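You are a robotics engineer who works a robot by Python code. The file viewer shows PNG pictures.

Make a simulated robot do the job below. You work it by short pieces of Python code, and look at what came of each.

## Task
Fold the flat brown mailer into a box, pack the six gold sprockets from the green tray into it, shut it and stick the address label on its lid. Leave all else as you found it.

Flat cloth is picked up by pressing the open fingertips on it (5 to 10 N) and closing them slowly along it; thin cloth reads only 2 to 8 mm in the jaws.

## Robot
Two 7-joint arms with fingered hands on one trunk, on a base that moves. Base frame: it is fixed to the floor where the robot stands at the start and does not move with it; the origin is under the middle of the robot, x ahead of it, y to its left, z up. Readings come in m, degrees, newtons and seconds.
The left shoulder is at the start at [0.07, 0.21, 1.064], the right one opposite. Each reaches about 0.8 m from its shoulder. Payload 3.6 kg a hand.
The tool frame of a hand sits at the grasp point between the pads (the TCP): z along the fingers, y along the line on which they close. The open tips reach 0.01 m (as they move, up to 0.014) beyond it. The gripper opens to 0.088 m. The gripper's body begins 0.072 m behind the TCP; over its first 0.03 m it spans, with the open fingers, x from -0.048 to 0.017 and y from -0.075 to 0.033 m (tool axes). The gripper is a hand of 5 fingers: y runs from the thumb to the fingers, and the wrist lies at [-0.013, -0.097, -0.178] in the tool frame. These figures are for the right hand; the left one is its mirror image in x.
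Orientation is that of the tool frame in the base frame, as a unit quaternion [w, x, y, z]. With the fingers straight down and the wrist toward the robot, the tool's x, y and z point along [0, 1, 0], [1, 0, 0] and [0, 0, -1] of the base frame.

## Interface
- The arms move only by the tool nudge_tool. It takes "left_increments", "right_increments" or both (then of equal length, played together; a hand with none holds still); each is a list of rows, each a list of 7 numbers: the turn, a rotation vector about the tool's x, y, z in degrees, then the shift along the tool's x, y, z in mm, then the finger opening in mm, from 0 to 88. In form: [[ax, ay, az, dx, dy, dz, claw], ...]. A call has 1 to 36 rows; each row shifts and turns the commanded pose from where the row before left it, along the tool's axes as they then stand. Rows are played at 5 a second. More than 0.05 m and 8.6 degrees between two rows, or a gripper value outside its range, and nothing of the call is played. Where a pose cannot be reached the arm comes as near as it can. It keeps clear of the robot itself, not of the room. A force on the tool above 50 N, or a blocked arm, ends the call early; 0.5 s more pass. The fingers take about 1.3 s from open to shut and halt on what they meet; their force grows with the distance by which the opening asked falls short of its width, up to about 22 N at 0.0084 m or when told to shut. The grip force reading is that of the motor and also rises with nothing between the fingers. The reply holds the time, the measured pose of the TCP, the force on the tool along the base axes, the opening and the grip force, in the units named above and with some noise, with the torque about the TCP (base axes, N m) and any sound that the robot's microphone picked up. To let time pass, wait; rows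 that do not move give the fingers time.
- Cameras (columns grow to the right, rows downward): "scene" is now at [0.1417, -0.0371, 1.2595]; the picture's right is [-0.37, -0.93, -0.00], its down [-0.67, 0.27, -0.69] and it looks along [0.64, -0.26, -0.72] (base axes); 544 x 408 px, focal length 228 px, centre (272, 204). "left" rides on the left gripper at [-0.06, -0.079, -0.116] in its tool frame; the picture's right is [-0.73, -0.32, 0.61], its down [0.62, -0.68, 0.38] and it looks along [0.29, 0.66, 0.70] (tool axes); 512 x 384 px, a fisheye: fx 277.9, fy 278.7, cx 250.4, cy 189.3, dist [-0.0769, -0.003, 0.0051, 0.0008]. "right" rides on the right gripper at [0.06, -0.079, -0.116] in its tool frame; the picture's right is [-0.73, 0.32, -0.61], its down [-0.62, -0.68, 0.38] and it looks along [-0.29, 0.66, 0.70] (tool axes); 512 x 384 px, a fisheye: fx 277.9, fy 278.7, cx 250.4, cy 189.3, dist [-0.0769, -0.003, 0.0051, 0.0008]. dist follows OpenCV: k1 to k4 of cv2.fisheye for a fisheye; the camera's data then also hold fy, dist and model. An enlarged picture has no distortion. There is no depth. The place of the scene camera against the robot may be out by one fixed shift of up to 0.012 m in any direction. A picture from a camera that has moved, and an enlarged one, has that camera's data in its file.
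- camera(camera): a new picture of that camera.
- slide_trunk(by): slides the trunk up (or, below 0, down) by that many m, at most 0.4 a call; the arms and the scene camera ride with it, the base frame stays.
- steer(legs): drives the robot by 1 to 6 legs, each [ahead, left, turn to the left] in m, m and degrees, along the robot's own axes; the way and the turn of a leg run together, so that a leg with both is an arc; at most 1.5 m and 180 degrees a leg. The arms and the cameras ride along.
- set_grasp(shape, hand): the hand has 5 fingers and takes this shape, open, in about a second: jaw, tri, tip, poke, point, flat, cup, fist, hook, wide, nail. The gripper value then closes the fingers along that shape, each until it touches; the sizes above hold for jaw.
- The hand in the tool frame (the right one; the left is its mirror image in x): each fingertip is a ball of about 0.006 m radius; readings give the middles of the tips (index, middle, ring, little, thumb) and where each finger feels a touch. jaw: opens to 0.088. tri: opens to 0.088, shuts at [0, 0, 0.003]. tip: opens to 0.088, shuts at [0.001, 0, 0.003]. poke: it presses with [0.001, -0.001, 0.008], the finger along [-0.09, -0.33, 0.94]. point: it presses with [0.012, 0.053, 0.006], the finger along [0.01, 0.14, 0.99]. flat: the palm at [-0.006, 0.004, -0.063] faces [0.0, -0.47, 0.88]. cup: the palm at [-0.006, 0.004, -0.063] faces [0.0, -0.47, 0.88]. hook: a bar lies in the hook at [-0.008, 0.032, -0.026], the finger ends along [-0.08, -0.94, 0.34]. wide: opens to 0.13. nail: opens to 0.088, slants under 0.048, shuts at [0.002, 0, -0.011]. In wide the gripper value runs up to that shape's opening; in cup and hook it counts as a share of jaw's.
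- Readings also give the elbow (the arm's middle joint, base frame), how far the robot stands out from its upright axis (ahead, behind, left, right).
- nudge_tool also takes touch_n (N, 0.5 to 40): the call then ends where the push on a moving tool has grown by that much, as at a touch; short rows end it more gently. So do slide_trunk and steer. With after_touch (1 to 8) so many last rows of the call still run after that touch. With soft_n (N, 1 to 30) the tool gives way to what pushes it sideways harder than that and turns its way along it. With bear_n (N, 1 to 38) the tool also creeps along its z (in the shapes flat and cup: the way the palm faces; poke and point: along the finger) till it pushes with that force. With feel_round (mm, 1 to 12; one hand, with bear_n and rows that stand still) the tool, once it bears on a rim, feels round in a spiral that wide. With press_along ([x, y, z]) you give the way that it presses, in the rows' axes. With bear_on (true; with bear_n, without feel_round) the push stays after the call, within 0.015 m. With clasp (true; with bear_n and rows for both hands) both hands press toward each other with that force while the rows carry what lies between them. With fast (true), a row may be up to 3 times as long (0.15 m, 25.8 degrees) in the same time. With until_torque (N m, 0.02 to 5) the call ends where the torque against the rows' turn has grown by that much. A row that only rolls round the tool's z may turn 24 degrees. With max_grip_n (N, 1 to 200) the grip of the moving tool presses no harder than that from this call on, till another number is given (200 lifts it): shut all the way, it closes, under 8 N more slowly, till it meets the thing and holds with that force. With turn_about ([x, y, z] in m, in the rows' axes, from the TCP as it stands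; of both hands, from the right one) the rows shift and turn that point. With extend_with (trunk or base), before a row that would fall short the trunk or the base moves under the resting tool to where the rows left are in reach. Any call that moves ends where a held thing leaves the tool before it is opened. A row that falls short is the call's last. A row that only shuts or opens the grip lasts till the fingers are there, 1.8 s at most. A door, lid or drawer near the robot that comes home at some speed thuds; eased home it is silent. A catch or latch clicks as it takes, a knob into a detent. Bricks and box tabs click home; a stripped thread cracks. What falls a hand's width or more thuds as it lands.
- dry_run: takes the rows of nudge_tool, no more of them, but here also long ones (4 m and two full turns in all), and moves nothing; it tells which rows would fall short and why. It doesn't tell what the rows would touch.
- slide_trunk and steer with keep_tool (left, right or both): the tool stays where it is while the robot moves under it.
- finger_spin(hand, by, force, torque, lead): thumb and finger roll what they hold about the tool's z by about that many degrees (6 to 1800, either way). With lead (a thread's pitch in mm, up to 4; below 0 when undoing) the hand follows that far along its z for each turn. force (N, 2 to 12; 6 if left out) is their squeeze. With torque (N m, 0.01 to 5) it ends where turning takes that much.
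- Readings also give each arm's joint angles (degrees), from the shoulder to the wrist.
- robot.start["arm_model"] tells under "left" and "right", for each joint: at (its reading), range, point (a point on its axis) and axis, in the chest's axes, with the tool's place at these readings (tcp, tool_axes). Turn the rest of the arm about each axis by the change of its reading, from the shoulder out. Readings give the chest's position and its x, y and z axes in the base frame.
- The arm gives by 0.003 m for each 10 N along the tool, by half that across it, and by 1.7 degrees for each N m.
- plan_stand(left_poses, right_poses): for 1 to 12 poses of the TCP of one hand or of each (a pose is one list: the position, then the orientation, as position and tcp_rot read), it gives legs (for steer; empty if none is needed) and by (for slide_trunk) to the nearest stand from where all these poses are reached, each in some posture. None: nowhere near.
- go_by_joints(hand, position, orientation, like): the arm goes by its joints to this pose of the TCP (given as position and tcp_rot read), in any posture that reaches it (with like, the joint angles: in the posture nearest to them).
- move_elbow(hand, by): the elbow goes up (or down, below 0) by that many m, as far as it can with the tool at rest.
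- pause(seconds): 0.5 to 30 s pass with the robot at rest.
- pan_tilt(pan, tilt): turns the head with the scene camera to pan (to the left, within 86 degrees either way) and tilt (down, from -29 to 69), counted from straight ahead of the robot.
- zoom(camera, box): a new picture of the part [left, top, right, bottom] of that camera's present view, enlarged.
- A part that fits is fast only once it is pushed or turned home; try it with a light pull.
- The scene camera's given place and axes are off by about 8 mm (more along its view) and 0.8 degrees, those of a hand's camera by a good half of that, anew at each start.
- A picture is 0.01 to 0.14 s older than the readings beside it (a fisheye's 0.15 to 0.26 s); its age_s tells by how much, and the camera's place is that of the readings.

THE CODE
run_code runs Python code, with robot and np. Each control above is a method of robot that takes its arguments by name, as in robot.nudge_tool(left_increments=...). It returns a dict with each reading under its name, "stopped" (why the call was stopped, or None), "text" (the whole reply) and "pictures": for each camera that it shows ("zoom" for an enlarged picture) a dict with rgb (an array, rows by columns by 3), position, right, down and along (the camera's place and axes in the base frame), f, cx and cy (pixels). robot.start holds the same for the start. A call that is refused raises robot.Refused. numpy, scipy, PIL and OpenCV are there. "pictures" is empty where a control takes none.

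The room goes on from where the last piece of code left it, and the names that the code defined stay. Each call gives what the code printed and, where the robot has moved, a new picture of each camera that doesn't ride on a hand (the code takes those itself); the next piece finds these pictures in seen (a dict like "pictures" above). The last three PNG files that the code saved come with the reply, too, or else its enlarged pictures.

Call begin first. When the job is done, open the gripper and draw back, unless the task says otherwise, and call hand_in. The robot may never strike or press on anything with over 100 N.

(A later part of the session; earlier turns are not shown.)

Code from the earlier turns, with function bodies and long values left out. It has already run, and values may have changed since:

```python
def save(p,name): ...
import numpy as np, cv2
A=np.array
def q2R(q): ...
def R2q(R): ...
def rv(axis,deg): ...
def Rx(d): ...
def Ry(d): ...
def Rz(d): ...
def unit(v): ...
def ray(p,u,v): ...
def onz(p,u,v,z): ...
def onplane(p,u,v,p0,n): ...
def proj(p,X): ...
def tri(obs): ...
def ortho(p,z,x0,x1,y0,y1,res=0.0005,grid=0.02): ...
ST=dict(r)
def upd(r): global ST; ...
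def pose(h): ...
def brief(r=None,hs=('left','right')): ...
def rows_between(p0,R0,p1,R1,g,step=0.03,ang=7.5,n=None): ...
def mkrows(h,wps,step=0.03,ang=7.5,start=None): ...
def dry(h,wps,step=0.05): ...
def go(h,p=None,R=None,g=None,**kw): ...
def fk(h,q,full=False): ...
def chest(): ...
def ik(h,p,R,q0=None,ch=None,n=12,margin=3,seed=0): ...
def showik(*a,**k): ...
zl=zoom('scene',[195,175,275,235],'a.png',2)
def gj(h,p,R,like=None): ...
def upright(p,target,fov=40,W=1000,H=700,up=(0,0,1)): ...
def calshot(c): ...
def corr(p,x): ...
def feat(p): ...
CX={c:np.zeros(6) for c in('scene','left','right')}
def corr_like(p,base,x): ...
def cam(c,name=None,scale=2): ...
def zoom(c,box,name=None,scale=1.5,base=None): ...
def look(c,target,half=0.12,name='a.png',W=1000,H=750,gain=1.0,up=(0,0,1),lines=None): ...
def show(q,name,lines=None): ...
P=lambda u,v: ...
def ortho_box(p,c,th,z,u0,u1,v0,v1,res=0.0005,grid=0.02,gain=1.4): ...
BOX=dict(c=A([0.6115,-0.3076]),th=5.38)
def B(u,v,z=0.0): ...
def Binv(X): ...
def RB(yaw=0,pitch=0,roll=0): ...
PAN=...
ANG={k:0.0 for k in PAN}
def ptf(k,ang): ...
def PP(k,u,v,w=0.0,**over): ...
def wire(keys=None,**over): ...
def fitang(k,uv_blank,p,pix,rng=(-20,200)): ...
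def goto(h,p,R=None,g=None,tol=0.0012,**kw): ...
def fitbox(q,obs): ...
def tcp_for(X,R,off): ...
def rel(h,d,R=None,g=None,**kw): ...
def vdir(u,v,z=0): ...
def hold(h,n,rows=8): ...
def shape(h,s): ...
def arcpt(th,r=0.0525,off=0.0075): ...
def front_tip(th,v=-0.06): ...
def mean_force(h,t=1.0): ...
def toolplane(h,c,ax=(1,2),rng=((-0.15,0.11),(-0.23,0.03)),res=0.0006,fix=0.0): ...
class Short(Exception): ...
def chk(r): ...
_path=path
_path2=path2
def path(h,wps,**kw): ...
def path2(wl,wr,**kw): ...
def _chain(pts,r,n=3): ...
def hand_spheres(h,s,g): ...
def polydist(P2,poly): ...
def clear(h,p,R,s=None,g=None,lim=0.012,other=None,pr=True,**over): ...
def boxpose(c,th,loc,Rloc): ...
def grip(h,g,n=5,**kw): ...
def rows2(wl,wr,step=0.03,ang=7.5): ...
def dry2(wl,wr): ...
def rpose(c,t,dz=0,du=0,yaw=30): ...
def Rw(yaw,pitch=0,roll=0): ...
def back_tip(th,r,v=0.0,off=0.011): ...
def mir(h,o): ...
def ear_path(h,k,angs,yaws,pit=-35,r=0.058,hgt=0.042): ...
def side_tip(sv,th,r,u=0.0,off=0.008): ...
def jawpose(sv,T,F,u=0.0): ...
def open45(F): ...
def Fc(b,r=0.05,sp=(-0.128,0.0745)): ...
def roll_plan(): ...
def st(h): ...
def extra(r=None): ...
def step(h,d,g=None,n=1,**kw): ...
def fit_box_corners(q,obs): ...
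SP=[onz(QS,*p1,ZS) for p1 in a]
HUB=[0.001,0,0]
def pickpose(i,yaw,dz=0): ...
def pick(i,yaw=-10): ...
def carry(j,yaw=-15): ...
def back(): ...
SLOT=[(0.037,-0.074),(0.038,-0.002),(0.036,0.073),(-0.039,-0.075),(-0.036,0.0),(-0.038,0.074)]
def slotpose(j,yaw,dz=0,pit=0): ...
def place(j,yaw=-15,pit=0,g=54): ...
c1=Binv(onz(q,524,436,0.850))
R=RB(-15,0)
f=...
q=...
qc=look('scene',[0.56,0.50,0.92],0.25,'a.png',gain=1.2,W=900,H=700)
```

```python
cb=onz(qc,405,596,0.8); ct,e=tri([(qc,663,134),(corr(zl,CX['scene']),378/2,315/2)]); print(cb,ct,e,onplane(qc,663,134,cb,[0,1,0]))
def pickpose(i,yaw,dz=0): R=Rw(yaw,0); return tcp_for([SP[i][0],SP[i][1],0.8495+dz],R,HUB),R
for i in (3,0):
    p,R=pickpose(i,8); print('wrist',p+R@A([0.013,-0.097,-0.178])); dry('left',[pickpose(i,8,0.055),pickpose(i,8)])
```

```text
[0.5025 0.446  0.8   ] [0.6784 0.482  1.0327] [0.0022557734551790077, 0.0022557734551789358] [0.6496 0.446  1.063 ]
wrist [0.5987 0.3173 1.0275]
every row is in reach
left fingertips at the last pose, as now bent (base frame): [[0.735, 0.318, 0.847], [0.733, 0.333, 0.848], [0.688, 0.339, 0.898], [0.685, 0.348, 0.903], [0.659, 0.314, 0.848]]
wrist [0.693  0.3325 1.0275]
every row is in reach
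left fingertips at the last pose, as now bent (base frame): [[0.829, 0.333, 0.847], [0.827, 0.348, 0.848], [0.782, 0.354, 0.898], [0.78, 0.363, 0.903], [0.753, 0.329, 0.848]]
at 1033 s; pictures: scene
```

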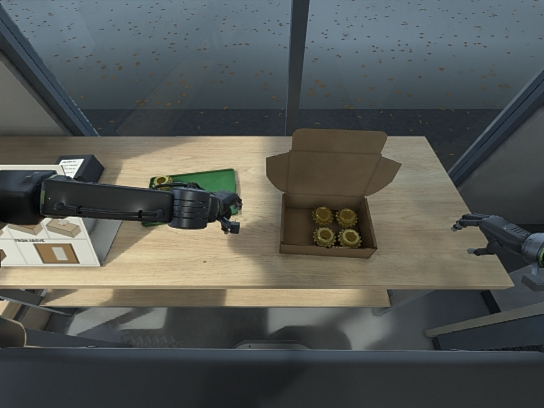

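```python
SLOT[2]=(0.036,0.074); SLOT[5]=(-0.038,0.074)
clear('left',*slotpose(2,-15,0,-4),'tri',52,lim=0.02); clear('left',*slotpose(5,-35),'tri',54,lim=0.02)
pick(3,8); print(ST['left_elbow']); carry(2,-15); place(2,-15,-4,52); back()
pick(0,8); print(ST['left_elbow']); carry(5,-35); place(5,-35); back()
q=look('scene',B(0.0,0.0,0.04),0.18,'b.png',gain=1.4,lines=wire(['base','F','K','SL','SR'])+[[B(*s,0.05)] for s in SLOT])
```

```text
left middle-K 8, middle-lid 8, index-K 12, little-IL 12, little-PL 12, index-lid 12, little-lid 14, ring-K 16
    left thumb-F 12, little-IL 17, little-PL 17
left p [0.6967, 0.3171, 0.8695] q [-0.002, 0.656, 0.755, 0.001] F [0.4, 0.0, 0.4] op 0.0657 gf 0.1
   None ['time: 1038.2', "left joints allow a turn about the tool's z of: [10.0, -110.0]"]
left p [0.6982, 0.3182, 0.849] q [-0.002, 0.655, 0.756, -0.001] F [0.3, 0.0, 0.2] op 0.0657 gf 0.1
   None ['time: 1040.5', "left joints allow a turn about the tool's z of: [20.0, -120.0]"]
left p [0.6983, 0.3184, 0.8491] q [-0.002, 0.655, 0.756, 0.0] F [0.1, 0.2, 0.7] op 0.0347 gf 15.1
   None ['time: 1042.7', "left joints allow a turn about the tool's z of: [20.0, -120.0]"]
[[-0.0066, 0.0188, 0.004], [0.0058, 0.0187, 0.0015], None, None, [0.0006, -0.0256, 0.0016]]
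[ 0.8 -0.3 -2.8] 0.0324 [0.0, -0.02, 0.0] []
[0.3736, 0.4074, 1.2039]
carried 0.0324 [0.5, 0.5, -2.3] []
left p [0.6614, -0.1408, 0.8783] q [0.025, 0.812, 0.583, 0.021] F [0.4, 1.1, -2.7] op 0.0313 gf 21.8
   None ['time: 1054.2', "left joints allow a turn about the tool's z of: [40.0, -70.0]"]
left p [0.6609, -0.1418, 0.8529] q [0.029, 0.811, 0.583, 0.023] F [0.2, 0.5, -3.1] op 0.0314 gf 22.1
   None ['time: 1056.2', "left joints allow a turn about the tool's z of: [50.0, -70.0]"]
set [0.0351 0.0723 0.051 ] [ 0.2 -0.5  0.8] []
left p [0.6606, -0.1423, 0.851] q [0.029, 0.812, 0.583, 0.023] F [0.0, -0.4, 0.1] op 0.0514 gf 0.1
   None ['time: 1060.5', "left joints allow a turn about the tool's z of: [50.0, -70.0]"]
None
[]
left p [0.7906, 0.3327, 0.8686] q [-0.001, 0.656, 0.755, -0.001] F [-0.4, -0.8, 0.6] op 0.0607 gf 0.0
   None ['time: 1071.1', "left joints allow a turn about the tool's z of: [0.0, -80.0]"]
left p [0.7909, 0.3326, 0.8493] q [0.001, 0.656, 0.755, 0.002] F [-0.1, -0.6, -0.3] op 0.0607 gf 0.1
   None ['time: 1073.4', "left joints allow a turn about the tool's z of: [0.0, -70.0]"]
left p [0.7909, 0.3323, 0.8494] q [0.001, 0.656, 0.755, 0.002] F [-0.2, 0.4, -0.4] op 0.0336 gf 22.3
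   None ['time: 1075.7', "left joints allow a turn about the tool's z of: [0.0, -70.0]"]
[[-0.0062, 0.0202, 0.0033], [0.0074, 0.0202, 0.0025], None, None, [-0.0001, -0.0239, 0.0026]]
[ 0.1 -0.5 -2.8] 0.0338 [-0.01, 0.01, -0.05] []
[0.4373, 0.3474, 1.1875]
carried 0.0331 [0.5, -0.4, -2.2] []
left p [0.587, -0.1367, 0.8783] q [-0.001, 0.901, 0.433, 0.002] F [0.0, 0.5, -2.6] op 0.0328 gf 22.4
   None ['time: 1087.9', "left joints allow a turn about the tool's z of: [40.0, -90.0]"]
left p [0.5876, -0.1369, 0.8555] q [-0.004, 0.901, 0.434, 0.002] F [-0.3, -0.2, -2.7] op 0.0324 gf 21.8
   None ['time: 1090.4', "left joints allow a turn about the tool's z of: [40.0, -90.0]"]
set [-0.0389  0.072   0.0493] [-2.  -0.6  2.8] []
left p [0.5866, -0.138, 0.8493] q [-0.003, 0.901, 0.434, 0.002] F [0.2, 1.0, 0.5] op 0.0545 gf 0.2
   None ['time: 1097.9', "left joints allow a turn about the tool's z of: [40.0, -90.0]"]
None
[]
at 1103 s; pictures: scene, b.png
```

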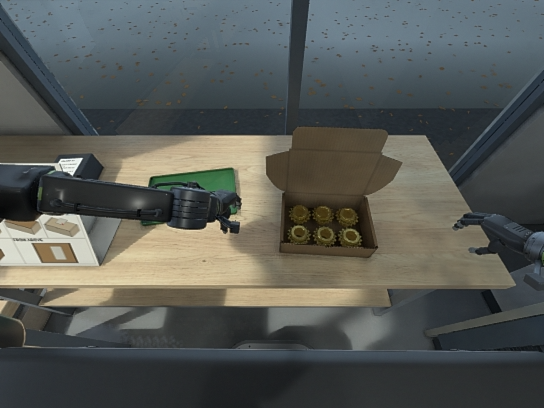

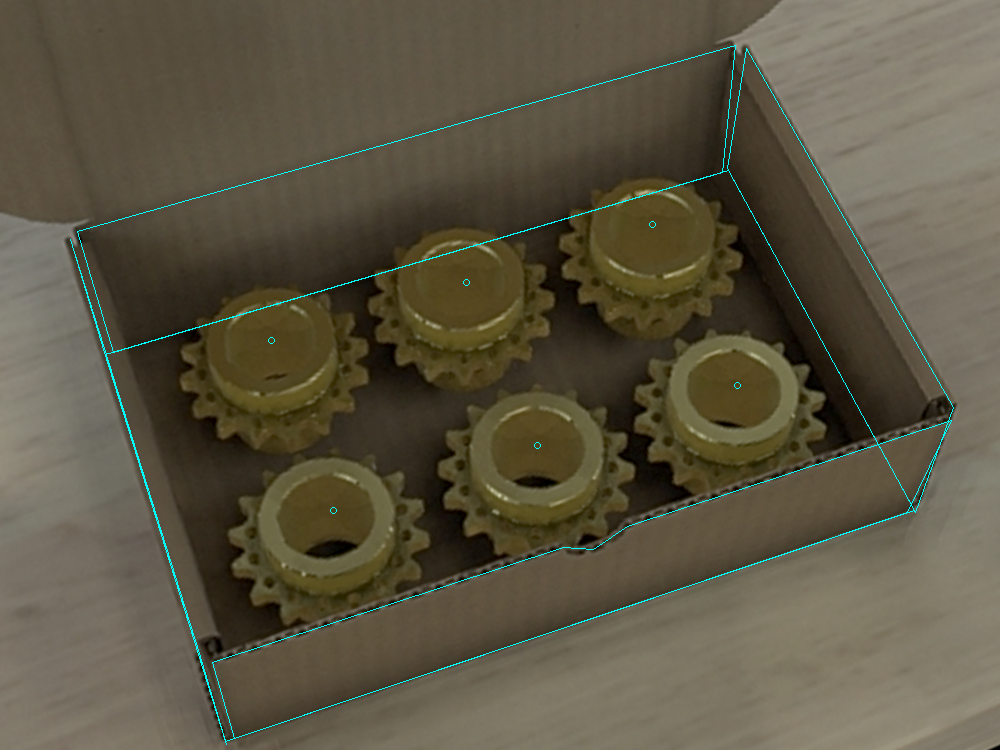

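```python
go('left',[0.56,0.08,0.95],Rw(-25,-10),quiet=True)
upd(robot.slide_trunk(by=0.06))
upd(robot.steer(legs=[[0,-0.15,0]])); brief(); print(ST['robot x, y, heading'],ST['chest position'])
shape('left','jaw'); shape('right','jaw')
go('left',[0.56,0.05,1.0],Rw(-30,-15),quiet=True)
q=look('scene',B(0.04,0.0,0.14),0.27,'a.png',gain=1.4,lines=wire())
```

```text
left p [0.5612, -0.0746, 1.0105] q [0.075, 0.841, 0.534, 0.046] F [-0.2, 0.3, -0.7] op 0.0643 gf 0.0
right p [0.5227, -0.6747, 1.008] q [0.071, 0.568, 0.813, 0.108] F [0.1, -0.4, -0.3] op 0.0442 gf 0.1
   None ['time: 1106.9']
[0.1414, -0.2108, 0.1] [0.1439, -0.2144, 1.3063]
at 1112 s; pictures: scene, a.png
```

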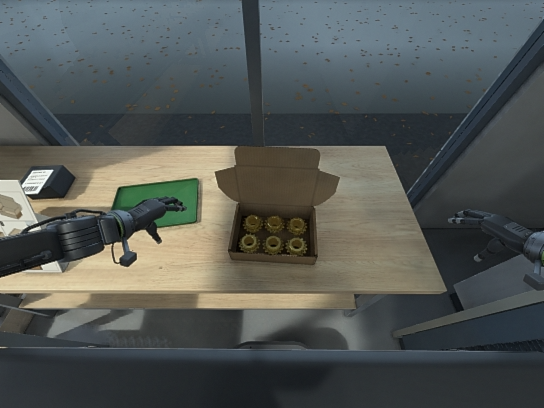

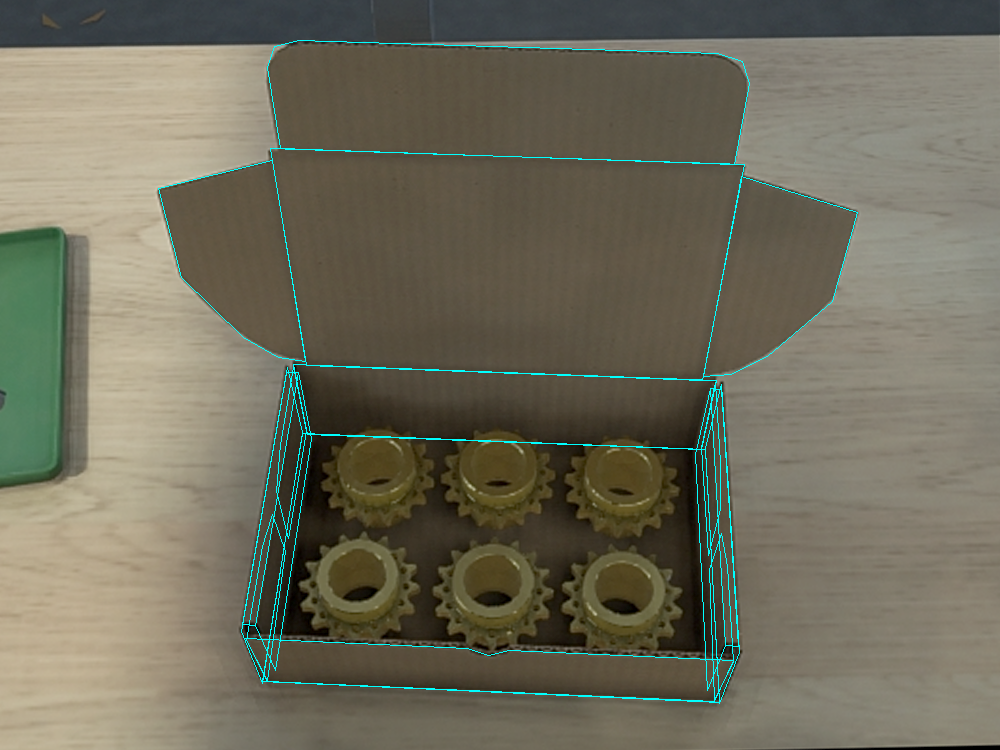

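```python
import inspect
for k,v in PAN.items(): print(k,v)
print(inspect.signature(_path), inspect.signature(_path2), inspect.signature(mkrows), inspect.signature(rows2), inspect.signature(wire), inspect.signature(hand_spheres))
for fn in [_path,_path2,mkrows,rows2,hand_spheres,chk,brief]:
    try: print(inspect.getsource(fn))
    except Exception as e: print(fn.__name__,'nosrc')
q=look('scene',B(0.03,0,0.12),0.33,'a.png',lines=wire(['base','F','lid','T','DL','DR']))
print(pose('left'),pose('right'))
```

```text
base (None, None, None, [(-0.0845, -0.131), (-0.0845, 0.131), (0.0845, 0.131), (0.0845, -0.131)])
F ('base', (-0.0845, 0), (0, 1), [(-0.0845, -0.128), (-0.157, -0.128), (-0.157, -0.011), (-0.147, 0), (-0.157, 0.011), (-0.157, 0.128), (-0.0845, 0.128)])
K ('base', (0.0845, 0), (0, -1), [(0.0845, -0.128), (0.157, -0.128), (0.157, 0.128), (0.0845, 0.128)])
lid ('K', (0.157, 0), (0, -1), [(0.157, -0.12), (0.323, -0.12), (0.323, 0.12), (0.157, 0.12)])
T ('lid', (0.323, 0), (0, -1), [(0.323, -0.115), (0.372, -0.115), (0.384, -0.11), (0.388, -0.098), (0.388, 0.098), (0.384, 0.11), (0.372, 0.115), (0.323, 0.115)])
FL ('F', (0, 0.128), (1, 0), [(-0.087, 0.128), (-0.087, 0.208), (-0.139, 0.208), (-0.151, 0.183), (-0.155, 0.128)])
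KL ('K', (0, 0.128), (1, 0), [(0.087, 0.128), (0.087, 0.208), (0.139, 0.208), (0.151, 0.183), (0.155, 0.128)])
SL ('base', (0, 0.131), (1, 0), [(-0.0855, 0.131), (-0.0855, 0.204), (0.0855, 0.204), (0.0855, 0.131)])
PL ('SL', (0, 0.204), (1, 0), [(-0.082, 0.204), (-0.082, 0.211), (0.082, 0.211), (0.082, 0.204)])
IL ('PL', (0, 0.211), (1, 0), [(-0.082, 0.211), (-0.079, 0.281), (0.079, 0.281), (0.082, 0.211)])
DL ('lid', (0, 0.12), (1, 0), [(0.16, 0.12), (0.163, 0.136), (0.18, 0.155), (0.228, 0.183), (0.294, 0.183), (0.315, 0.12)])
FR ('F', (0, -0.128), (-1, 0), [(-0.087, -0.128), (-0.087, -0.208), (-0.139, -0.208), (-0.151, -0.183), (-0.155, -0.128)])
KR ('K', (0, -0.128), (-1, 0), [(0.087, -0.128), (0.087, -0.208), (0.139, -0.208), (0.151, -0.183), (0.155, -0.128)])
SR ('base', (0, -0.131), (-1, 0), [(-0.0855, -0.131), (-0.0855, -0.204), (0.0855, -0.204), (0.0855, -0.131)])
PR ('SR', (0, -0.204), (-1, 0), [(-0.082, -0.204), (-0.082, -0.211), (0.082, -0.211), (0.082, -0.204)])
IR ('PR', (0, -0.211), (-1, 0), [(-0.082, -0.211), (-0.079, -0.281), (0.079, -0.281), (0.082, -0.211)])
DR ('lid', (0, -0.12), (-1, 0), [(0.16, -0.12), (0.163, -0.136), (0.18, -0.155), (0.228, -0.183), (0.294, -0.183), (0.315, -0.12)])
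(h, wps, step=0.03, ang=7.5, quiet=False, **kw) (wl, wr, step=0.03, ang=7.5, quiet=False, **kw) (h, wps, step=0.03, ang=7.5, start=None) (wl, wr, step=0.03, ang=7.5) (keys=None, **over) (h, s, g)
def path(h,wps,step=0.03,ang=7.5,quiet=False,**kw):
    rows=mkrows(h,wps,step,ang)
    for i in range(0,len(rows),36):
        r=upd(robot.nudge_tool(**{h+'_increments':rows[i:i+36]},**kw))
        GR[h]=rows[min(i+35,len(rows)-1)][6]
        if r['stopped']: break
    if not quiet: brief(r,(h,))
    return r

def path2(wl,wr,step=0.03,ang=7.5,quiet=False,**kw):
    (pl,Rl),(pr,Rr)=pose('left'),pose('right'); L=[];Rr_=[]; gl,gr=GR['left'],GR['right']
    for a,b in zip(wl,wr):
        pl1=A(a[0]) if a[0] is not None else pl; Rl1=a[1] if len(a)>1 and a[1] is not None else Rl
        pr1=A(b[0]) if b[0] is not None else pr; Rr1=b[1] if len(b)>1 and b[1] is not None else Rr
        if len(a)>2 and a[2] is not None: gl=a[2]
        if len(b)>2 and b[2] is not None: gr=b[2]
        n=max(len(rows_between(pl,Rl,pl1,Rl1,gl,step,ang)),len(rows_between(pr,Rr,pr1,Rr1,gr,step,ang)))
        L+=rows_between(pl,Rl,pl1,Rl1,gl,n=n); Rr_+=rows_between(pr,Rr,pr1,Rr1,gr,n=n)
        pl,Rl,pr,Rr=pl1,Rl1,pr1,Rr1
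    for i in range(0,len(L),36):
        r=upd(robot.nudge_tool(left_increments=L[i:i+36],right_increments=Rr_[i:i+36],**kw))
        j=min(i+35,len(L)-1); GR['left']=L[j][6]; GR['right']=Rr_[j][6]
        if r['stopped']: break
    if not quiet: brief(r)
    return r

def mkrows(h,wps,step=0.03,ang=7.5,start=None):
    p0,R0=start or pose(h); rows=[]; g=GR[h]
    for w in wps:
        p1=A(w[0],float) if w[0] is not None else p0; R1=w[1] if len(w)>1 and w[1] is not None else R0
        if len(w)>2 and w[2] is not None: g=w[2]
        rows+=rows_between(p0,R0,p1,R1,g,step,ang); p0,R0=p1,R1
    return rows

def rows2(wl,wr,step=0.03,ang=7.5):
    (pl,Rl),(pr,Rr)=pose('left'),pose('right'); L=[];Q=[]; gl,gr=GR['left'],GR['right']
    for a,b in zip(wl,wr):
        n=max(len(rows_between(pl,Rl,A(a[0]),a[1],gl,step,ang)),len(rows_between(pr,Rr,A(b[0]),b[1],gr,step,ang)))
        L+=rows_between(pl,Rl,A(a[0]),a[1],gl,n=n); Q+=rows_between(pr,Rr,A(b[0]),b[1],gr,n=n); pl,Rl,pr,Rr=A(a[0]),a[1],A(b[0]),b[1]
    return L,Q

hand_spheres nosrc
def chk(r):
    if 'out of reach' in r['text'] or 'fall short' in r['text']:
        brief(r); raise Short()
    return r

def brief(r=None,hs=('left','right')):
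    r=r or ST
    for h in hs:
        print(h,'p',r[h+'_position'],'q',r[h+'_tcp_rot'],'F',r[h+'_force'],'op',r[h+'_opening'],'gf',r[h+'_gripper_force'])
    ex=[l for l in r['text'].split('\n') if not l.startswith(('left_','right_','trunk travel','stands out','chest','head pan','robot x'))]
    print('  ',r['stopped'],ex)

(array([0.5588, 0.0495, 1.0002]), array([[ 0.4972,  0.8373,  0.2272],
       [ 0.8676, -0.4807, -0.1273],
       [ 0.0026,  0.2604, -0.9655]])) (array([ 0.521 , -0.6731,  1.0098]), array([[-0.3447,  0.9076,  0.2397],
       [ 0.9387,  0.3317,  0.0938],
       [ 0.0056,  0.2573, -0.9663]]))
at 1114 s; pictures: a.png
```

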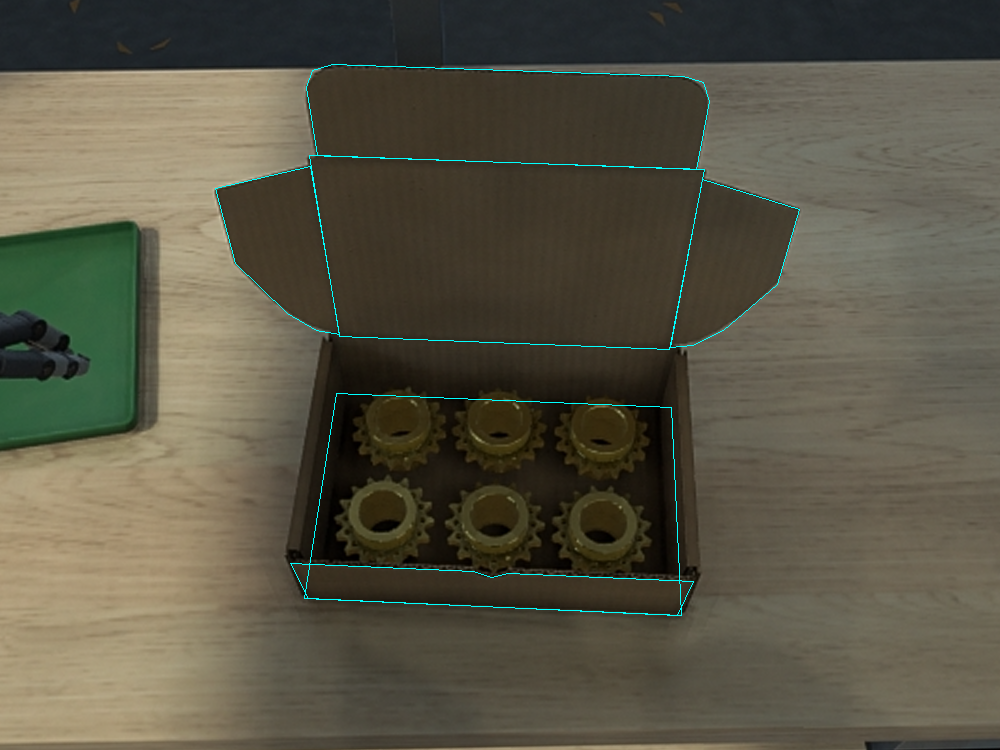

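```python
print(PP('T',0.323,0),PP('T',0.388,0),PP('T',0.35,-0.05))
def RH(h,yaw=0,tilt=0):
    # handshake pose; yaw>0 turns the fingers toward +u ; tilt>0 points the fingers down
    s=1 if h=='left' else -1
    z=A([0,-s,0.]); y=A([1.,0,0]); x=np.cross(y,z); R=np.column_stack([x,y,z])
    return Rz(BOX['th'])@Rz(s*yaw)@Rx(s*tilt)@R
MF={'left':A([0.009,0.05,0.003]),'right':A([-0.009,0.05,0.003])}
pp=PP('T',0.350,-0.05); Rp=RB(0,-15)
print('pinch',pp)
clear('right',pp,Rp,'jaw',40,lim=0.02)
for yaw,tilt in [(0,0),(0,15),(15,15),(20,25)]:
    Rl=RH('left',yaw,tilt); print('yaw',yaw,'tilt',tilt, Rl[:,2].round(2))
    for psi in [0,30,60,90,115,135]:
        X=PP('DL',0.262,0.165,-0.0085,DL=psi); p=tcp_for(X,Rl,MF['left'])
        print(psi,p.round(3),end=' '); clear('left',p,Rl,'jaw',88,lim=0.008,other=(pp,Rp),DL=psi)
```

```text
[ 0.7266 -0.2188  1.039 ] [ 0.7334 -0.2192  1.1036] [ 0.7264 -0.2689  1.0658]
pinch [ 0.7264 -0.2689  1.0658]
    right index-T 9, middle-T 9, ring-T 9, little-T 10, palm-T 15, thumb-T 16
yaw 0 tilt 0 [-0.06 -1.    0.  ]
0 [ 0.689 -0.048  0.986]     left index-DL -3, middle-DL -2, ring-DL 0, little-DL 3
30 [ 0.665 -0.049  0.989]     left index-DL 0, middle-DL 1, ring-DL 4
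60 [ 0.645 -0.061  0.991]     left index-DL 1, middle-DL 2, ring-DL 5
90 [ 0.634 -0.081  0.992]     left index-DL 2, middle-DL 2, ring-DL 5
115 [ 0.633 -0.101  0.992]     left middle-DL 2, index-DL 3, ring-DL 4
135 [ 0.639 -0.116  0.991]     left middle-DL 2, index-DL 3, ring-DL 3
yaw 0 tilt 15 [-0.06 -0.96 -0.26]
0 [ 0.689 -0.051  0.987]     left index-DL -5, middle-DL -2, ring-DL 1, little-DL 4
30 [ 0.665 -0.051  0.989]     left index-DL -2, middle-DL 1, ring-DL 6
60 [ 0.645 -0.063  0.991]     left index-DL -2, middle-DL 2
90 [ 0.633 -0.084  0.992]     left index-DL -2, middle-DL 2
115 [ 0.633 -0.104  0.992]     left index-DL -1, middle-DL 2, ring-DL 7
135 [ 0.638 -0.119  0.992]     left index-DL 0, middle-DL 2, ring-DL 5
yaw 15 tilt 15 [ 0.19 -0.95 -0.26]
0 [ 0.689 -0.064  0.987]     left index-DL -7, middle-DL -7, ring-DL -4, little-DL -1
30 [ 0.666 -0.064  0.989]     left index-DL -1, middle-DL 1, ring-DL 4
60 [ 0.646 -0.076  0.991]     left index-DL -2, middle-DL 2, ring-DL 7
90 [ 0.634 -0.097  0.992]     left index-DL -2, middle-DL 2
115 [ 0.634 -0.117  0.992]     left index-DL -1, middle-DL 2, ring-DL 8
135 [ 0.639 -0.132  0.992]     left index-DL 0, middle-DL 2, ring-DL 7
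yaw 20 tilt 25 [ 0.26 -0.87 -0.42]
0 [ 0.691 -0.07   0.987]     left middle-DL -8, index-DL -7, ring-DL -6, little-DL -1
30 [ 0.667 -0.07   0.989]     left index-DL -2, middle-DL 1, ring-DL 3
60 [ 0.647 -0.082  0.991]     left index-DL -3, middle-DL 2, ring-DL 8
90 [ 0.636 -0.103  0.992]     left index-DL -4, middle-DL 2
115 [ 0.635 -0.123  0.992]     left index-DL -3, middle-DL 2
135 [ 0.641 -0.137  0.992]     left index-DL -3, middle-DL 2
at 1114 s; pictures: none, as the robot has not moved
```

```python
Rl=RH('left',0,5)
def dl_pose(h,psi,Rl,w=-0.0085,r=0.165,u=0.262):
    k='DL' if h=='left' else 'DR'; s=1 if h=='left' else -1
    X=PP(k,u,s*r,w,**{k:psi}); return tcp_for(X,Rl,MF[h])
p0=dl_pose('left',0,Rl,w=-0.022)
wl=[(p0+vdir(0,0.07,0.03),Rl,88),(p0,Rl,88)]+[(dl_pose('left',psi,Rl),Rl,88) for psi in [0,30,60,90,115,135]]
dry('left',wl)
wr=[(A([0.6,-0.5,1.16]),Rp,50),(pp+A([0,0,0.08]),Rp,50),(pp,Rp,50)]
dry('right',wr)
print(ST['left_joint angles'],ST['right_joint angles'])
```

```text
every row is in reach
left fingertips at the last pose, as now bent (base frame): [[0.689, -0.123, 0.996], [0.688, -0.123, 0.982], [0.69, -0.118, 0.968], [0.689, -0.1, 0.957], [0.59, -0.115, 0.992]]
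every row is in reach
right fingertips at the last pose, as now bent (base frame): [[0.774, -0.266, 1.077], [0.774, -0.282, 1.076], [0.773, -0.295, 1.079], [0.766, -0.308, 1.094], [0.678, -0.266, 1.052]]
[85.3, 86.3, -120.8, 128.9, 15.8, -19.3, 59.7] [-49.0, 54.7, 42.2, 110.3, 94.7, -41.6, -38.8]
at 1116 s; pictures: scene
```

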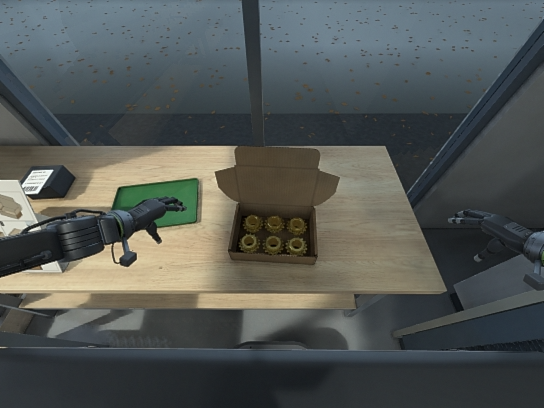

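```python
path('right',[(A([0.6,-0.5,1.16]),Rp,50),(pp+A([0,0,0.08]),Rp,50)])
goto('right',pp+A([0,0,0.07]),Rp,50)
path('left',[(p0+vdir(0,0.08,0.03),Rl,88)])
print(ST['left_elbow'],ST['right_elbow'],ST['left_joint angles'],ST['right_joint angles'])
q=look('left',PP('T',0.35,0.0),0.2,'a.png',lines=wire(['lid','T','DL','DR']))
```

```text
right p [0.7264, -0.2692, 1.1438] q [0.095, 0.721, 0.681, 0.089] F [0.3, -0.7, 0.0] op 0.0501 gf 0.2
   None ['time: 1123.8', "right joints allow a turn about the tool's z of: [90.0, -60.0]"]
right p [0.7278, -0.2716, 1.1369] q [0.095, 0.721, 0.681, 0.088] F [0.2, 0.0, -0.4] op 0.0501 gf 0.0
   None ['time: 1126.0', "right joints allow a turn about the tool's z of: [90.0, -50.0]"]
left p [0.7076, 0.0284, 1.0125] q [0.464, 0.534, 0.505, -0.495] F [-0.1, -0.9, 1.1] op 0.083 gf 0.0
   None ['time: 1129.6', "left joints allow a turn about the tool's z of: [30.0, -40.0]"]
[0.4082, 0.2198, 1.2241] [0.4901, -0.5462, 1.356] [70.3, 50.4, -119.6, 61.6, 42.4, 58.1, 124.4] [102.0, 28.5, -108.3, 107.8, 42.2, -73.3, 96.1]
at 1130 s; pictures: scene, a.png
```

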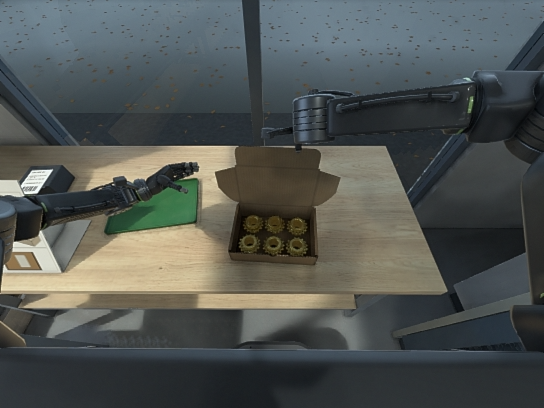

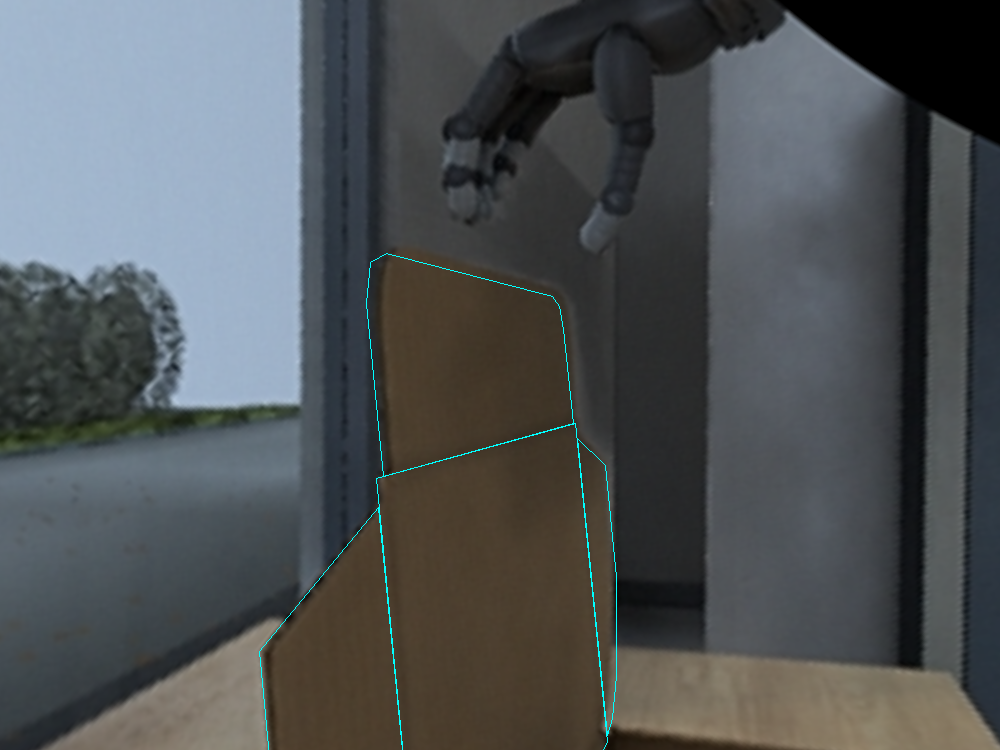

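```python
pp=PP('T',0.348,-0.05)+vdir(-0.001,0,0)
goto('right',pp,Rp,50,touch_n=6)
r=grip('right',0,n=4,max_grip_n=8); st('right')
print(ST['right_joint angles'])
q=look('left',PP('T',0.33,0.0),0.2,'a.png',lines=wire(['lid','T','DL','DR']))
```

```text
right p [0.7258, -0.2684, 1.0616] q [0.095, 0.72, 0.681, 0.092] F [0.4, 0.5, 0.0] op 0.0501 gf 0.1
   None ['time: 1134.5', "right joints allow a turn about the tool's z of: [100.0, -60.0]"]
right p [0.7254, -0.2685, 1.0621] q [0.094, 0.719, 0.682, 0.092] F [-0.6, 1.2, 0.1] op 0.0 gf 8.1
   None ['time: 1138.0', "right joints allow a turn about the tool's z of: [100.0, -60.0]"]
[[0.0052, -0.0012, 0.0026], [-0.0096, -0.0014, 0.0017], [-0.0239, -0.0005, -0.0003], [-0.0359, 0.0026, -0.0109], [-0.0009, -0.0053, 0.004]]
F [-0.6, 1.2, 0.1] op 0.0 gf 8.1 touch [[107, -44, 259], [107, -59, 260], [107, -74, 262], [107, -86, 273], [103, -51, 257]] [] None
[97.0, 25.9, -115.6, 106.1, 33.4, -69.8, 104.7]
at 1138 s; pictures: scene, a.png
```

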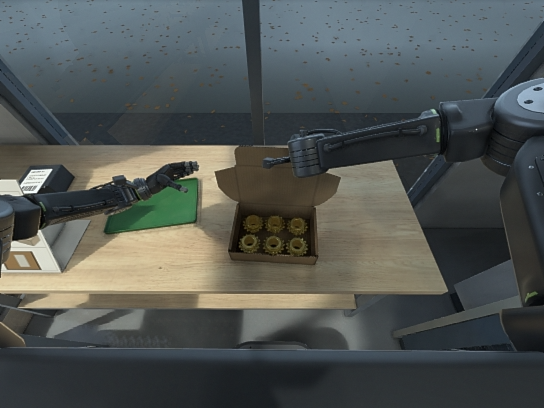

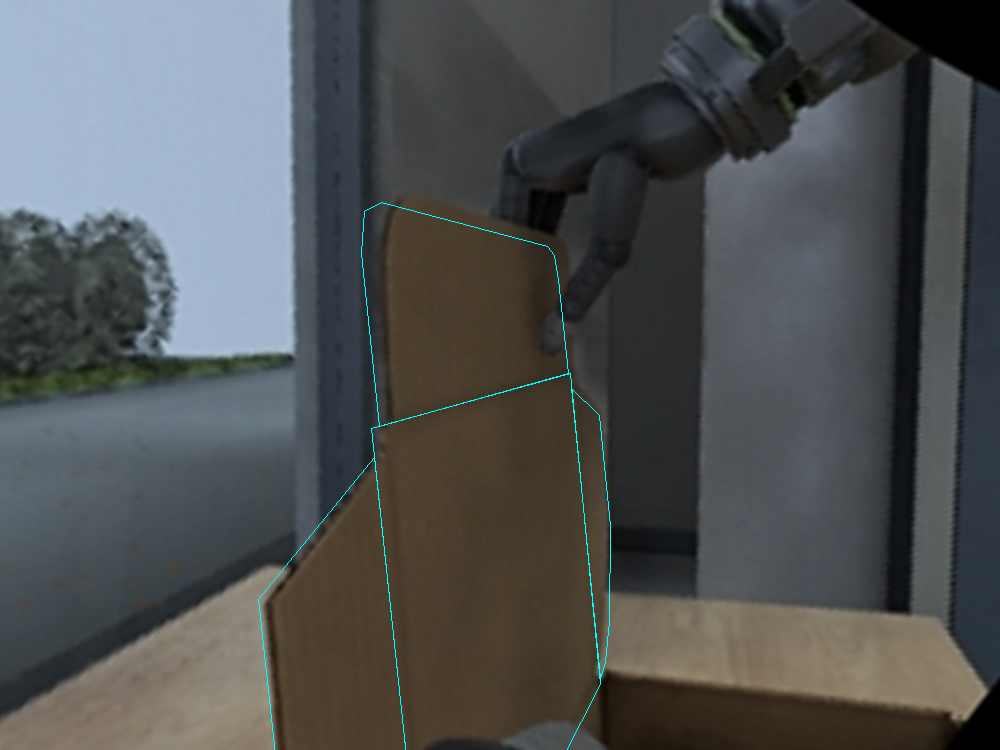

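```python
ANG['lid']=-2
p0=dl_pose('left',0,Rl,w=-0.022)
goto('left',p0,Rl,88,touch_n=6); st('left')
for psi in [0,25,50,70,90]:
    r=go('left',dl_pose('left',psi,Rl),Rl,88,quiet=True,step=0.008,touch_n=10); print(psi,end=' '); st('left'); print('   R',ST['right_force'])
    if r['stopped']: break
q=look('scene',B(0.03,0.05,0.12),0.2,'a.png',lines=wire(['lid','DL','DR'],DL=90))
```

```text
left p [0.6992, -0.0484, 0.9866] q [0.465, 0.535, 0.507, -0.49] F [0.0, 0.7, -0.7] op 0.083 gf 0.1
   None ['time: 1143.7', "left joints allow a turn about the tool's z of: [40.0, -50.0]"]
F [0.0, 0.7, -0.7] op 0.083 gf 0.1 touch [] [] None
0 F [1.1, -0.3, -0.1] op 0.083 gf 0.2 touch [[95, 181, 194], None, None, None, None] [] None
   R [-2.4, 2.1, 0.0]
25 F [2.7, -0.5, 0.5] op 0.0808 gf 0.1 touch [[84, 162, 195], [83, 162, 180], None, None, None] [] None
   R [-2.9, 2.7, -0.2]
50 F [2.7, 0.3, 0.8] op 0.0804 gf 0.1 touch [[58, 153, 195], None, None, None, None] [] None
   R [-2.6, 2.5, -0.1]
70 F [-1.1, 1.8, 0.2] op 0.0821 gf 0.1 touch [[47, 135, 195], None, None, None, None] [] None
   R [-1.2, 1.1, 0.4]
90 F [0.9, 2.6, 0.2] op 0.0835 gf 0.0 touch [None, [56, 124, 183], None, None, None] [] None
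   R [-1.5, 0.4, -0.3]
at 1151 s; pictures: scene, a.png
```

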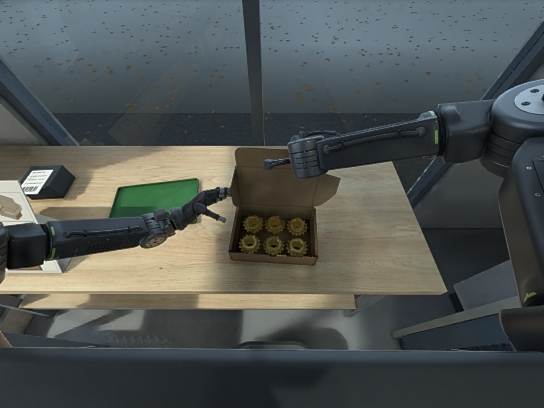

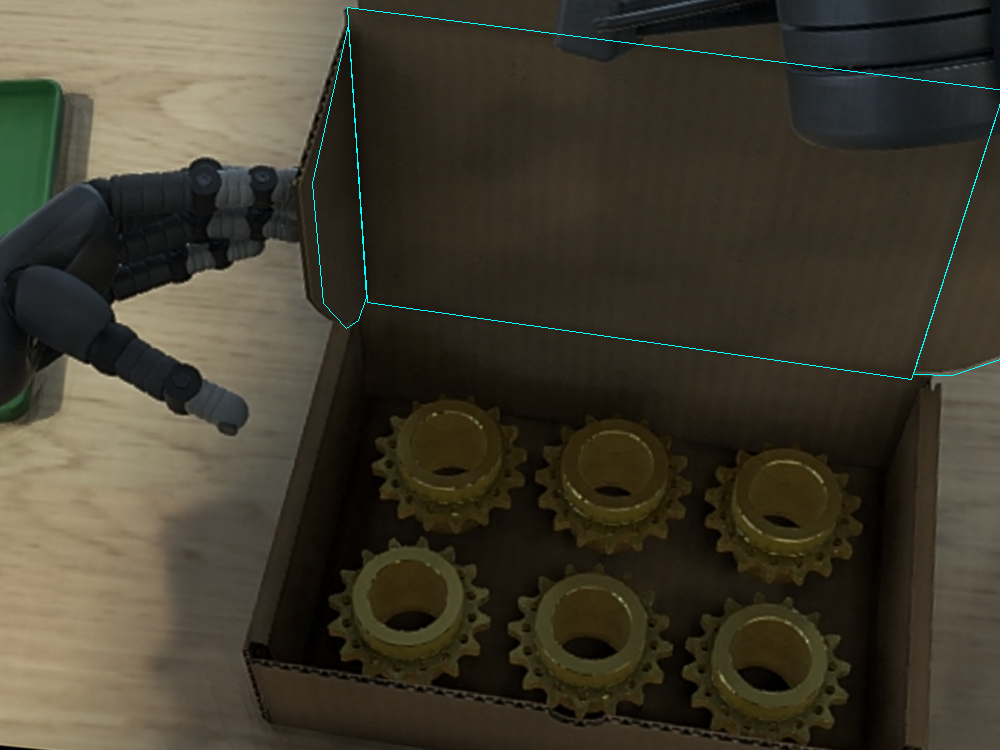

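```python
print(fitang('DL',(0.294,0.183),q,(297,180)))
for psi in [105,120,134]:
    r=go('left',dl_pose('left',psi,Rl),Rl,88,quiet=True,step=0.008,touch_n=10); print(psi,end=' '); st('left'); print('   R',ST['right_force'])
    if r['stopped']: break
q1=look('scene',B(0.06,0.09,0.16),0.12,'a.png',gain=1.4,lines=wire(['lid','DL','DR'],DL=130))
path('left',[(dl_pose('left',psi,Rl),Rl,88) for psi in [120,105,90,75]]+[(dl_pose('left',75,Rl)+vdir(0,0.02,0),Rl,88)],step=0.012); st('left')
q2=look('scene',B(0.06,0.09,0.16),0.12,'b.png',gain=1.4,lines=wire(['lid','DL','DR'],DL=90))
```

```text
(np.float64(85.0), 0.85442688277341)
105 F [0.6, 3.0, -0.5] op 0.0834 gf 0.1 touch [None, [54, 109, 184], None, None, None] [] None
   R [-0.2, -0.2, -0.9]
120 F [0.3, 2.4, -0.8] op 0.0823 gf 0.1 touch [None, [56, 97, 186], None, None, None] [] None
   R [-0.7, 0.4, 0.3]
134 F [-1.6, 3.3, 0.3] op 0.0834 gf 0.1 touch [None, [61, 87, 185], None, None, None] [] None
   R [1.3, -0.6, -0.2]
left p [0.6372, -0.0511, 0.9906] q [0.463, 0.537, 0.504, -0.493] F [-0.1, 0.0, 0.1] op 0.0835 gf 0.0
   None ['time: 1155.4', "left joints allow a turn about the tool's z of: [50.0, -50.0]"]
F [-0.1, 0.0, 0.1] op 0.0835 gf 0.0 touch [] [] None
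at 1155 s; pictures: scene, a.png, b.png
```

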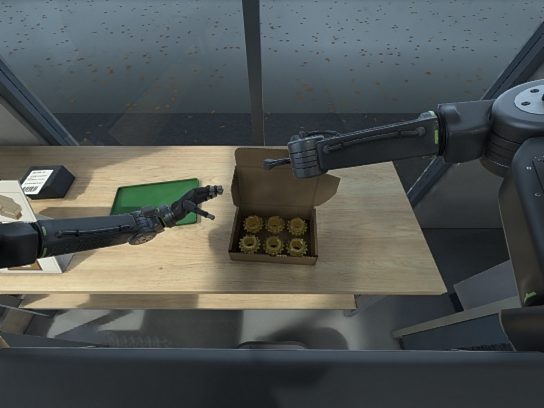

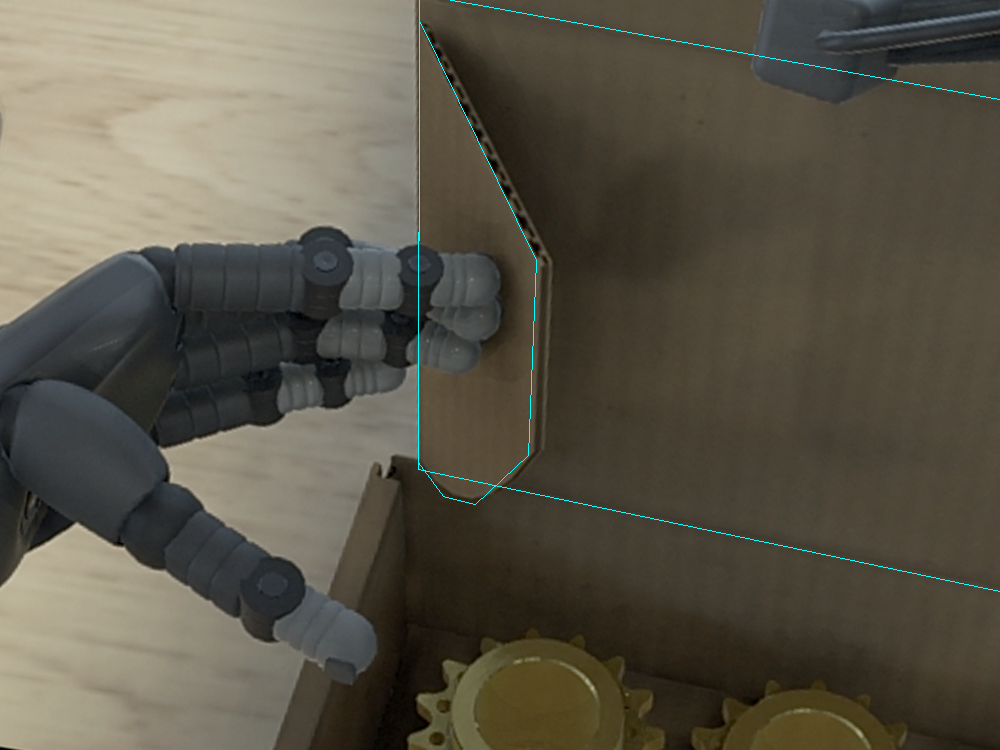

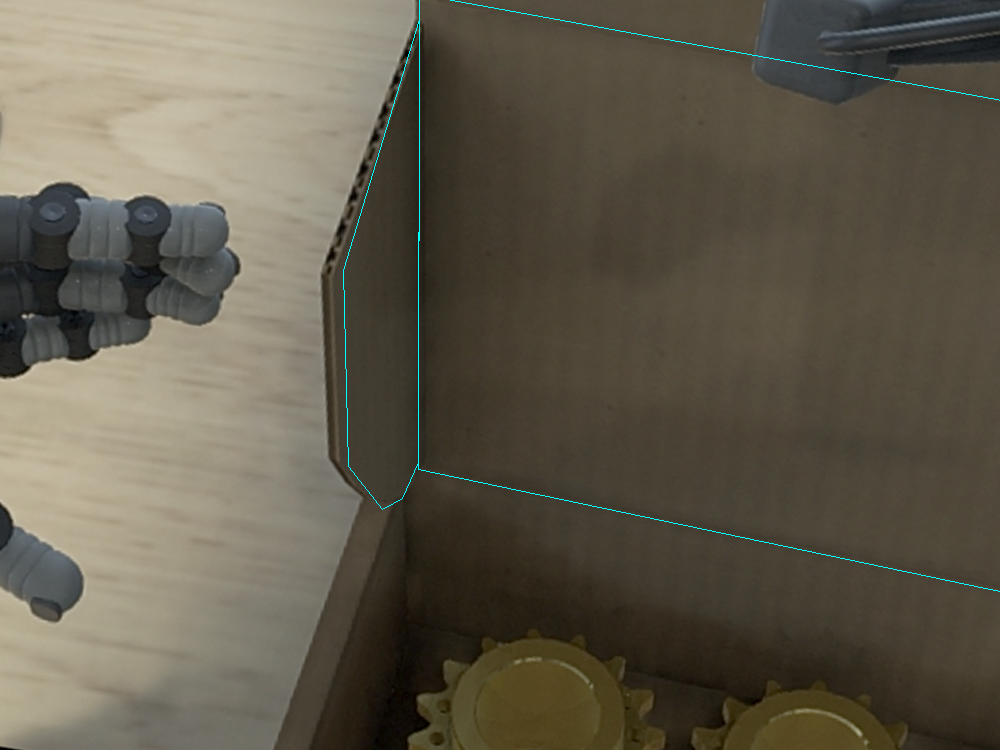

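```python
print(fitang('DL',(0.294,0.183),q1,(547,260)),fitang('DL',(0.294,0.183),q2,(328,272)))
ANG['DL']=86.5
grip('right',50,n=4)
go('right',pp+A([0,0,0.075]),Rp,50,quiet=True)
Rr=RH('right',0,5)
p0r=dl_pose('right',0,Rr,w=-0.022)
wr=[(A([0.68,-0.46,1.14]),RB(15,-20,0),88),(p0r+vdir(0,-0.08,0.03),Rr,88),(p0r,Rr,88)]+[(dl_pose('right',psi,Rr),Rr,88) for psi in [0,30,60,90,115,135]]
dry('right',wr)
ppl=PP('T',0.348,0.05)+vdir(-0.001,0,0)
wl=[(pose('left')[0]+vdir(0,0.06,0.03),Rl,88),(A([0.66,0.02,1.13]),RB(-25,-20),50),(ppl+A([0,0,0.075]),Rp,50),(ppl,Rp,50)]
dry('left',wl)
```

```text
(np.float64(132.0), 3.2725191816939323) (np.float64(87.0), 4.98688936180922)
right p [0.7236, -0.2675, 1.0654] q [0.095, 0.721, 0.68, 0.092] F [0.3, -0.4, 0.1] op 0.0486 gf 0.1
   None ['time: 1157.5', "right joints allow a turn about the tool's z of: [100.0, -60.0]"]
None
every row is in reach
right fingertips at the last pose, as now bent (base frame): [[0.658, -0.305, 0.995], [0.658, -0.306, 0.981], [0.658, -0.309, 0.967], [0.659, -0.321, 0.956], [0.595, -0.302, 0.99]]
left hand would fall short: row 6, 7, 8, 9, 10, 11, 12, 13, 14 (row 6: joint 3 at its end (1 is at the shoulder); short by 0.009 m and 7.0 degrees; another posture of the arm reaches the last pose; with extend_with the robot looks for a place from which the rows are in reach)
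left fingertips at the last pose, as now bent (base frame): [[0.776, -0.177, 1.076], [0.777, -0.162, 1.074], [0.777, -0.149, 1.078], [0.771, -0.136, 1.094], [0.679, -0.166, 1.051]]
at 1159 s; pictures: scene
```

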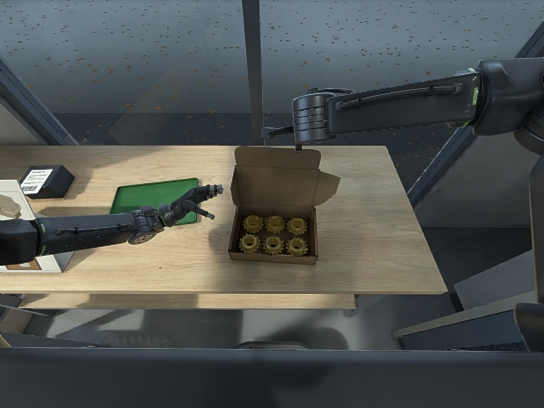

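```python
path('right',wr[:2])
print(ST['right_joint angles'],ST['right_elbow'],ST['left_joint angles'],ST['chest'] if 'chest' in ST else None)
print([ (j['range']) for j in robot.start['arm_model']['left']['joints']] if 'joints' in robot.start['arm_model']['left'] else robot.start['arm_model']['left'])
showik('left',ppl,Rp,12)
showik('left',ppl+A([0,0,0.075]),Rp,12)
```

```text
right p [0.6761, -0.4612, 1.0141] q [-0.462, 0.536, 0.505, 0.494] F [-0.1, -0.4, 0.8] op 0.0859 gf 0.1
   None ['time: 1163.7', "right joints allow a turn about the tool's z of: [40.0, -40.0]"]
[71.6, 59.5, -122.4, 77.6, 53.2, 51.3, 110.0] [0.3766, -0.673, 1.2382] [64.0, 55.2, -114.9, 84.9, 50.2, 45.1, 103.4] None
{'at': [112.71, 20.46, -94.51, 90.94, 76.24, -80.88, 72.14], 'range': [[-66.0, 170.0], [-23.0, 147.0], [-147.0, 147.0], [2.0, 144.0], [-164.0, 164.0], [-81.0, 81.0], [-172.0, 172.0]], 'point': [[0.0676, 0.1437, 0.0001], [0.0676, 0.2116, 0.0], [0.1471, 0.2438, 0.0335], [0.3428, 0.2918, 0.1133], [0.3995, 0.214, 0.1293], [0.4664, 0.028, 0.1408], [0.4996, 0.0279, 0.0969]], 'axis': [[0.0, -1.0, 0.0013], [-0.3881, 0.0012, 0.9216], [-0.8635, -0.35, -0.3632], [0.3615, 0.0726, -0.9295], [-0.3375, 0.9395, -0.0579], [-0.7582, -0.3078, -0.5747], [-0.6043, 0.0007, 0.7968]], 'slides': [False, False, False, False, False, False, False], 'tcp': [0.5638, 0.0152, -0.0367], 'tool_axes': [[-0.0006, 1.0, -0.0013], [1.0, 0.0006, 0.0031], [0.0031, -0.0013, -1.0]]}
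  q [ 103.   21. -125.  103.   35.  -59.  107.] margin 22 elbow [0.5  0.09 1.36]
  q [  97.   25. -116.  103. -147.   63.  -79.] margin 17 elbow [0.5  0.1  1.33]
  q [  86.   28. -103.  103. -151.   68.  -89.] margin 13 elbow [0.49 0.12 1.28]
  q [  85.   28. -102.  103.   28.  -69.   90.] margin 12 elbow [0.49 0.12 1.28]
  q [ 74.  29. -88. 103.  24. -73.  80.] margin 8 elbow [0.48 0.12 1.23]
  q [ 23. -14. -15. 103. -17. -78.   8.] margin 3 elbow [ 0.35 -0.08  1.05]
  q [ 110.   25. -118.  106. -135.   61.  -82.] margin 20 elbow [0.49 0.1  1.39]
  q [ 118.   20. -129.  106.   48.  -54.  106.] margin 18 elbow [0.48 0.08 1.43]
  q [ 103.   27. -110.  106.   43.  -66.   93.] margin 15 elbow [0.49 0.12 1.36]
at 1164 s; pictures: scene
```

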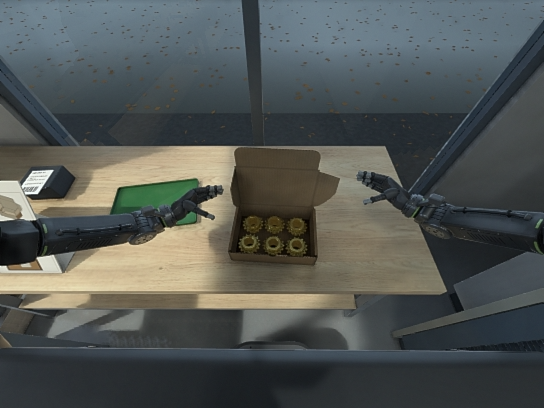

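```python
wl=[(A([0.62,0.03,1.02]),Rl,88),(A([0.58,0.05,1.03]),Rw(-30,-15),50),(A([0.61,0.05,1.15]),Rp,50),(ppl+A([0,0,0.078]),Rp,50),(ppl,Rp,50)]
r=dry('left',wl)
```

```text
left hand would fall short: row 7, 8, 9, 10, 11, 12, 13, 14, 15, 16, 17 (row 7: joint 3, 7 at its end (1 is at the shoulder); short by 0.01 m and 19.0 degrees; another posture of the arm reaches the last pose; with extend_with the robot looks for a place from which the rows are in reach)
left fingertips at the last pose, as now bent (base frame): [[0.776, -0.177, 1.076], [0.777, -0.162, 1.074], [0.777, -0.149, 1.078], [0.771, -0.136, 1.094], [0.679, -0.166, 1.051]]
at 1164 s; pictures: scene
```

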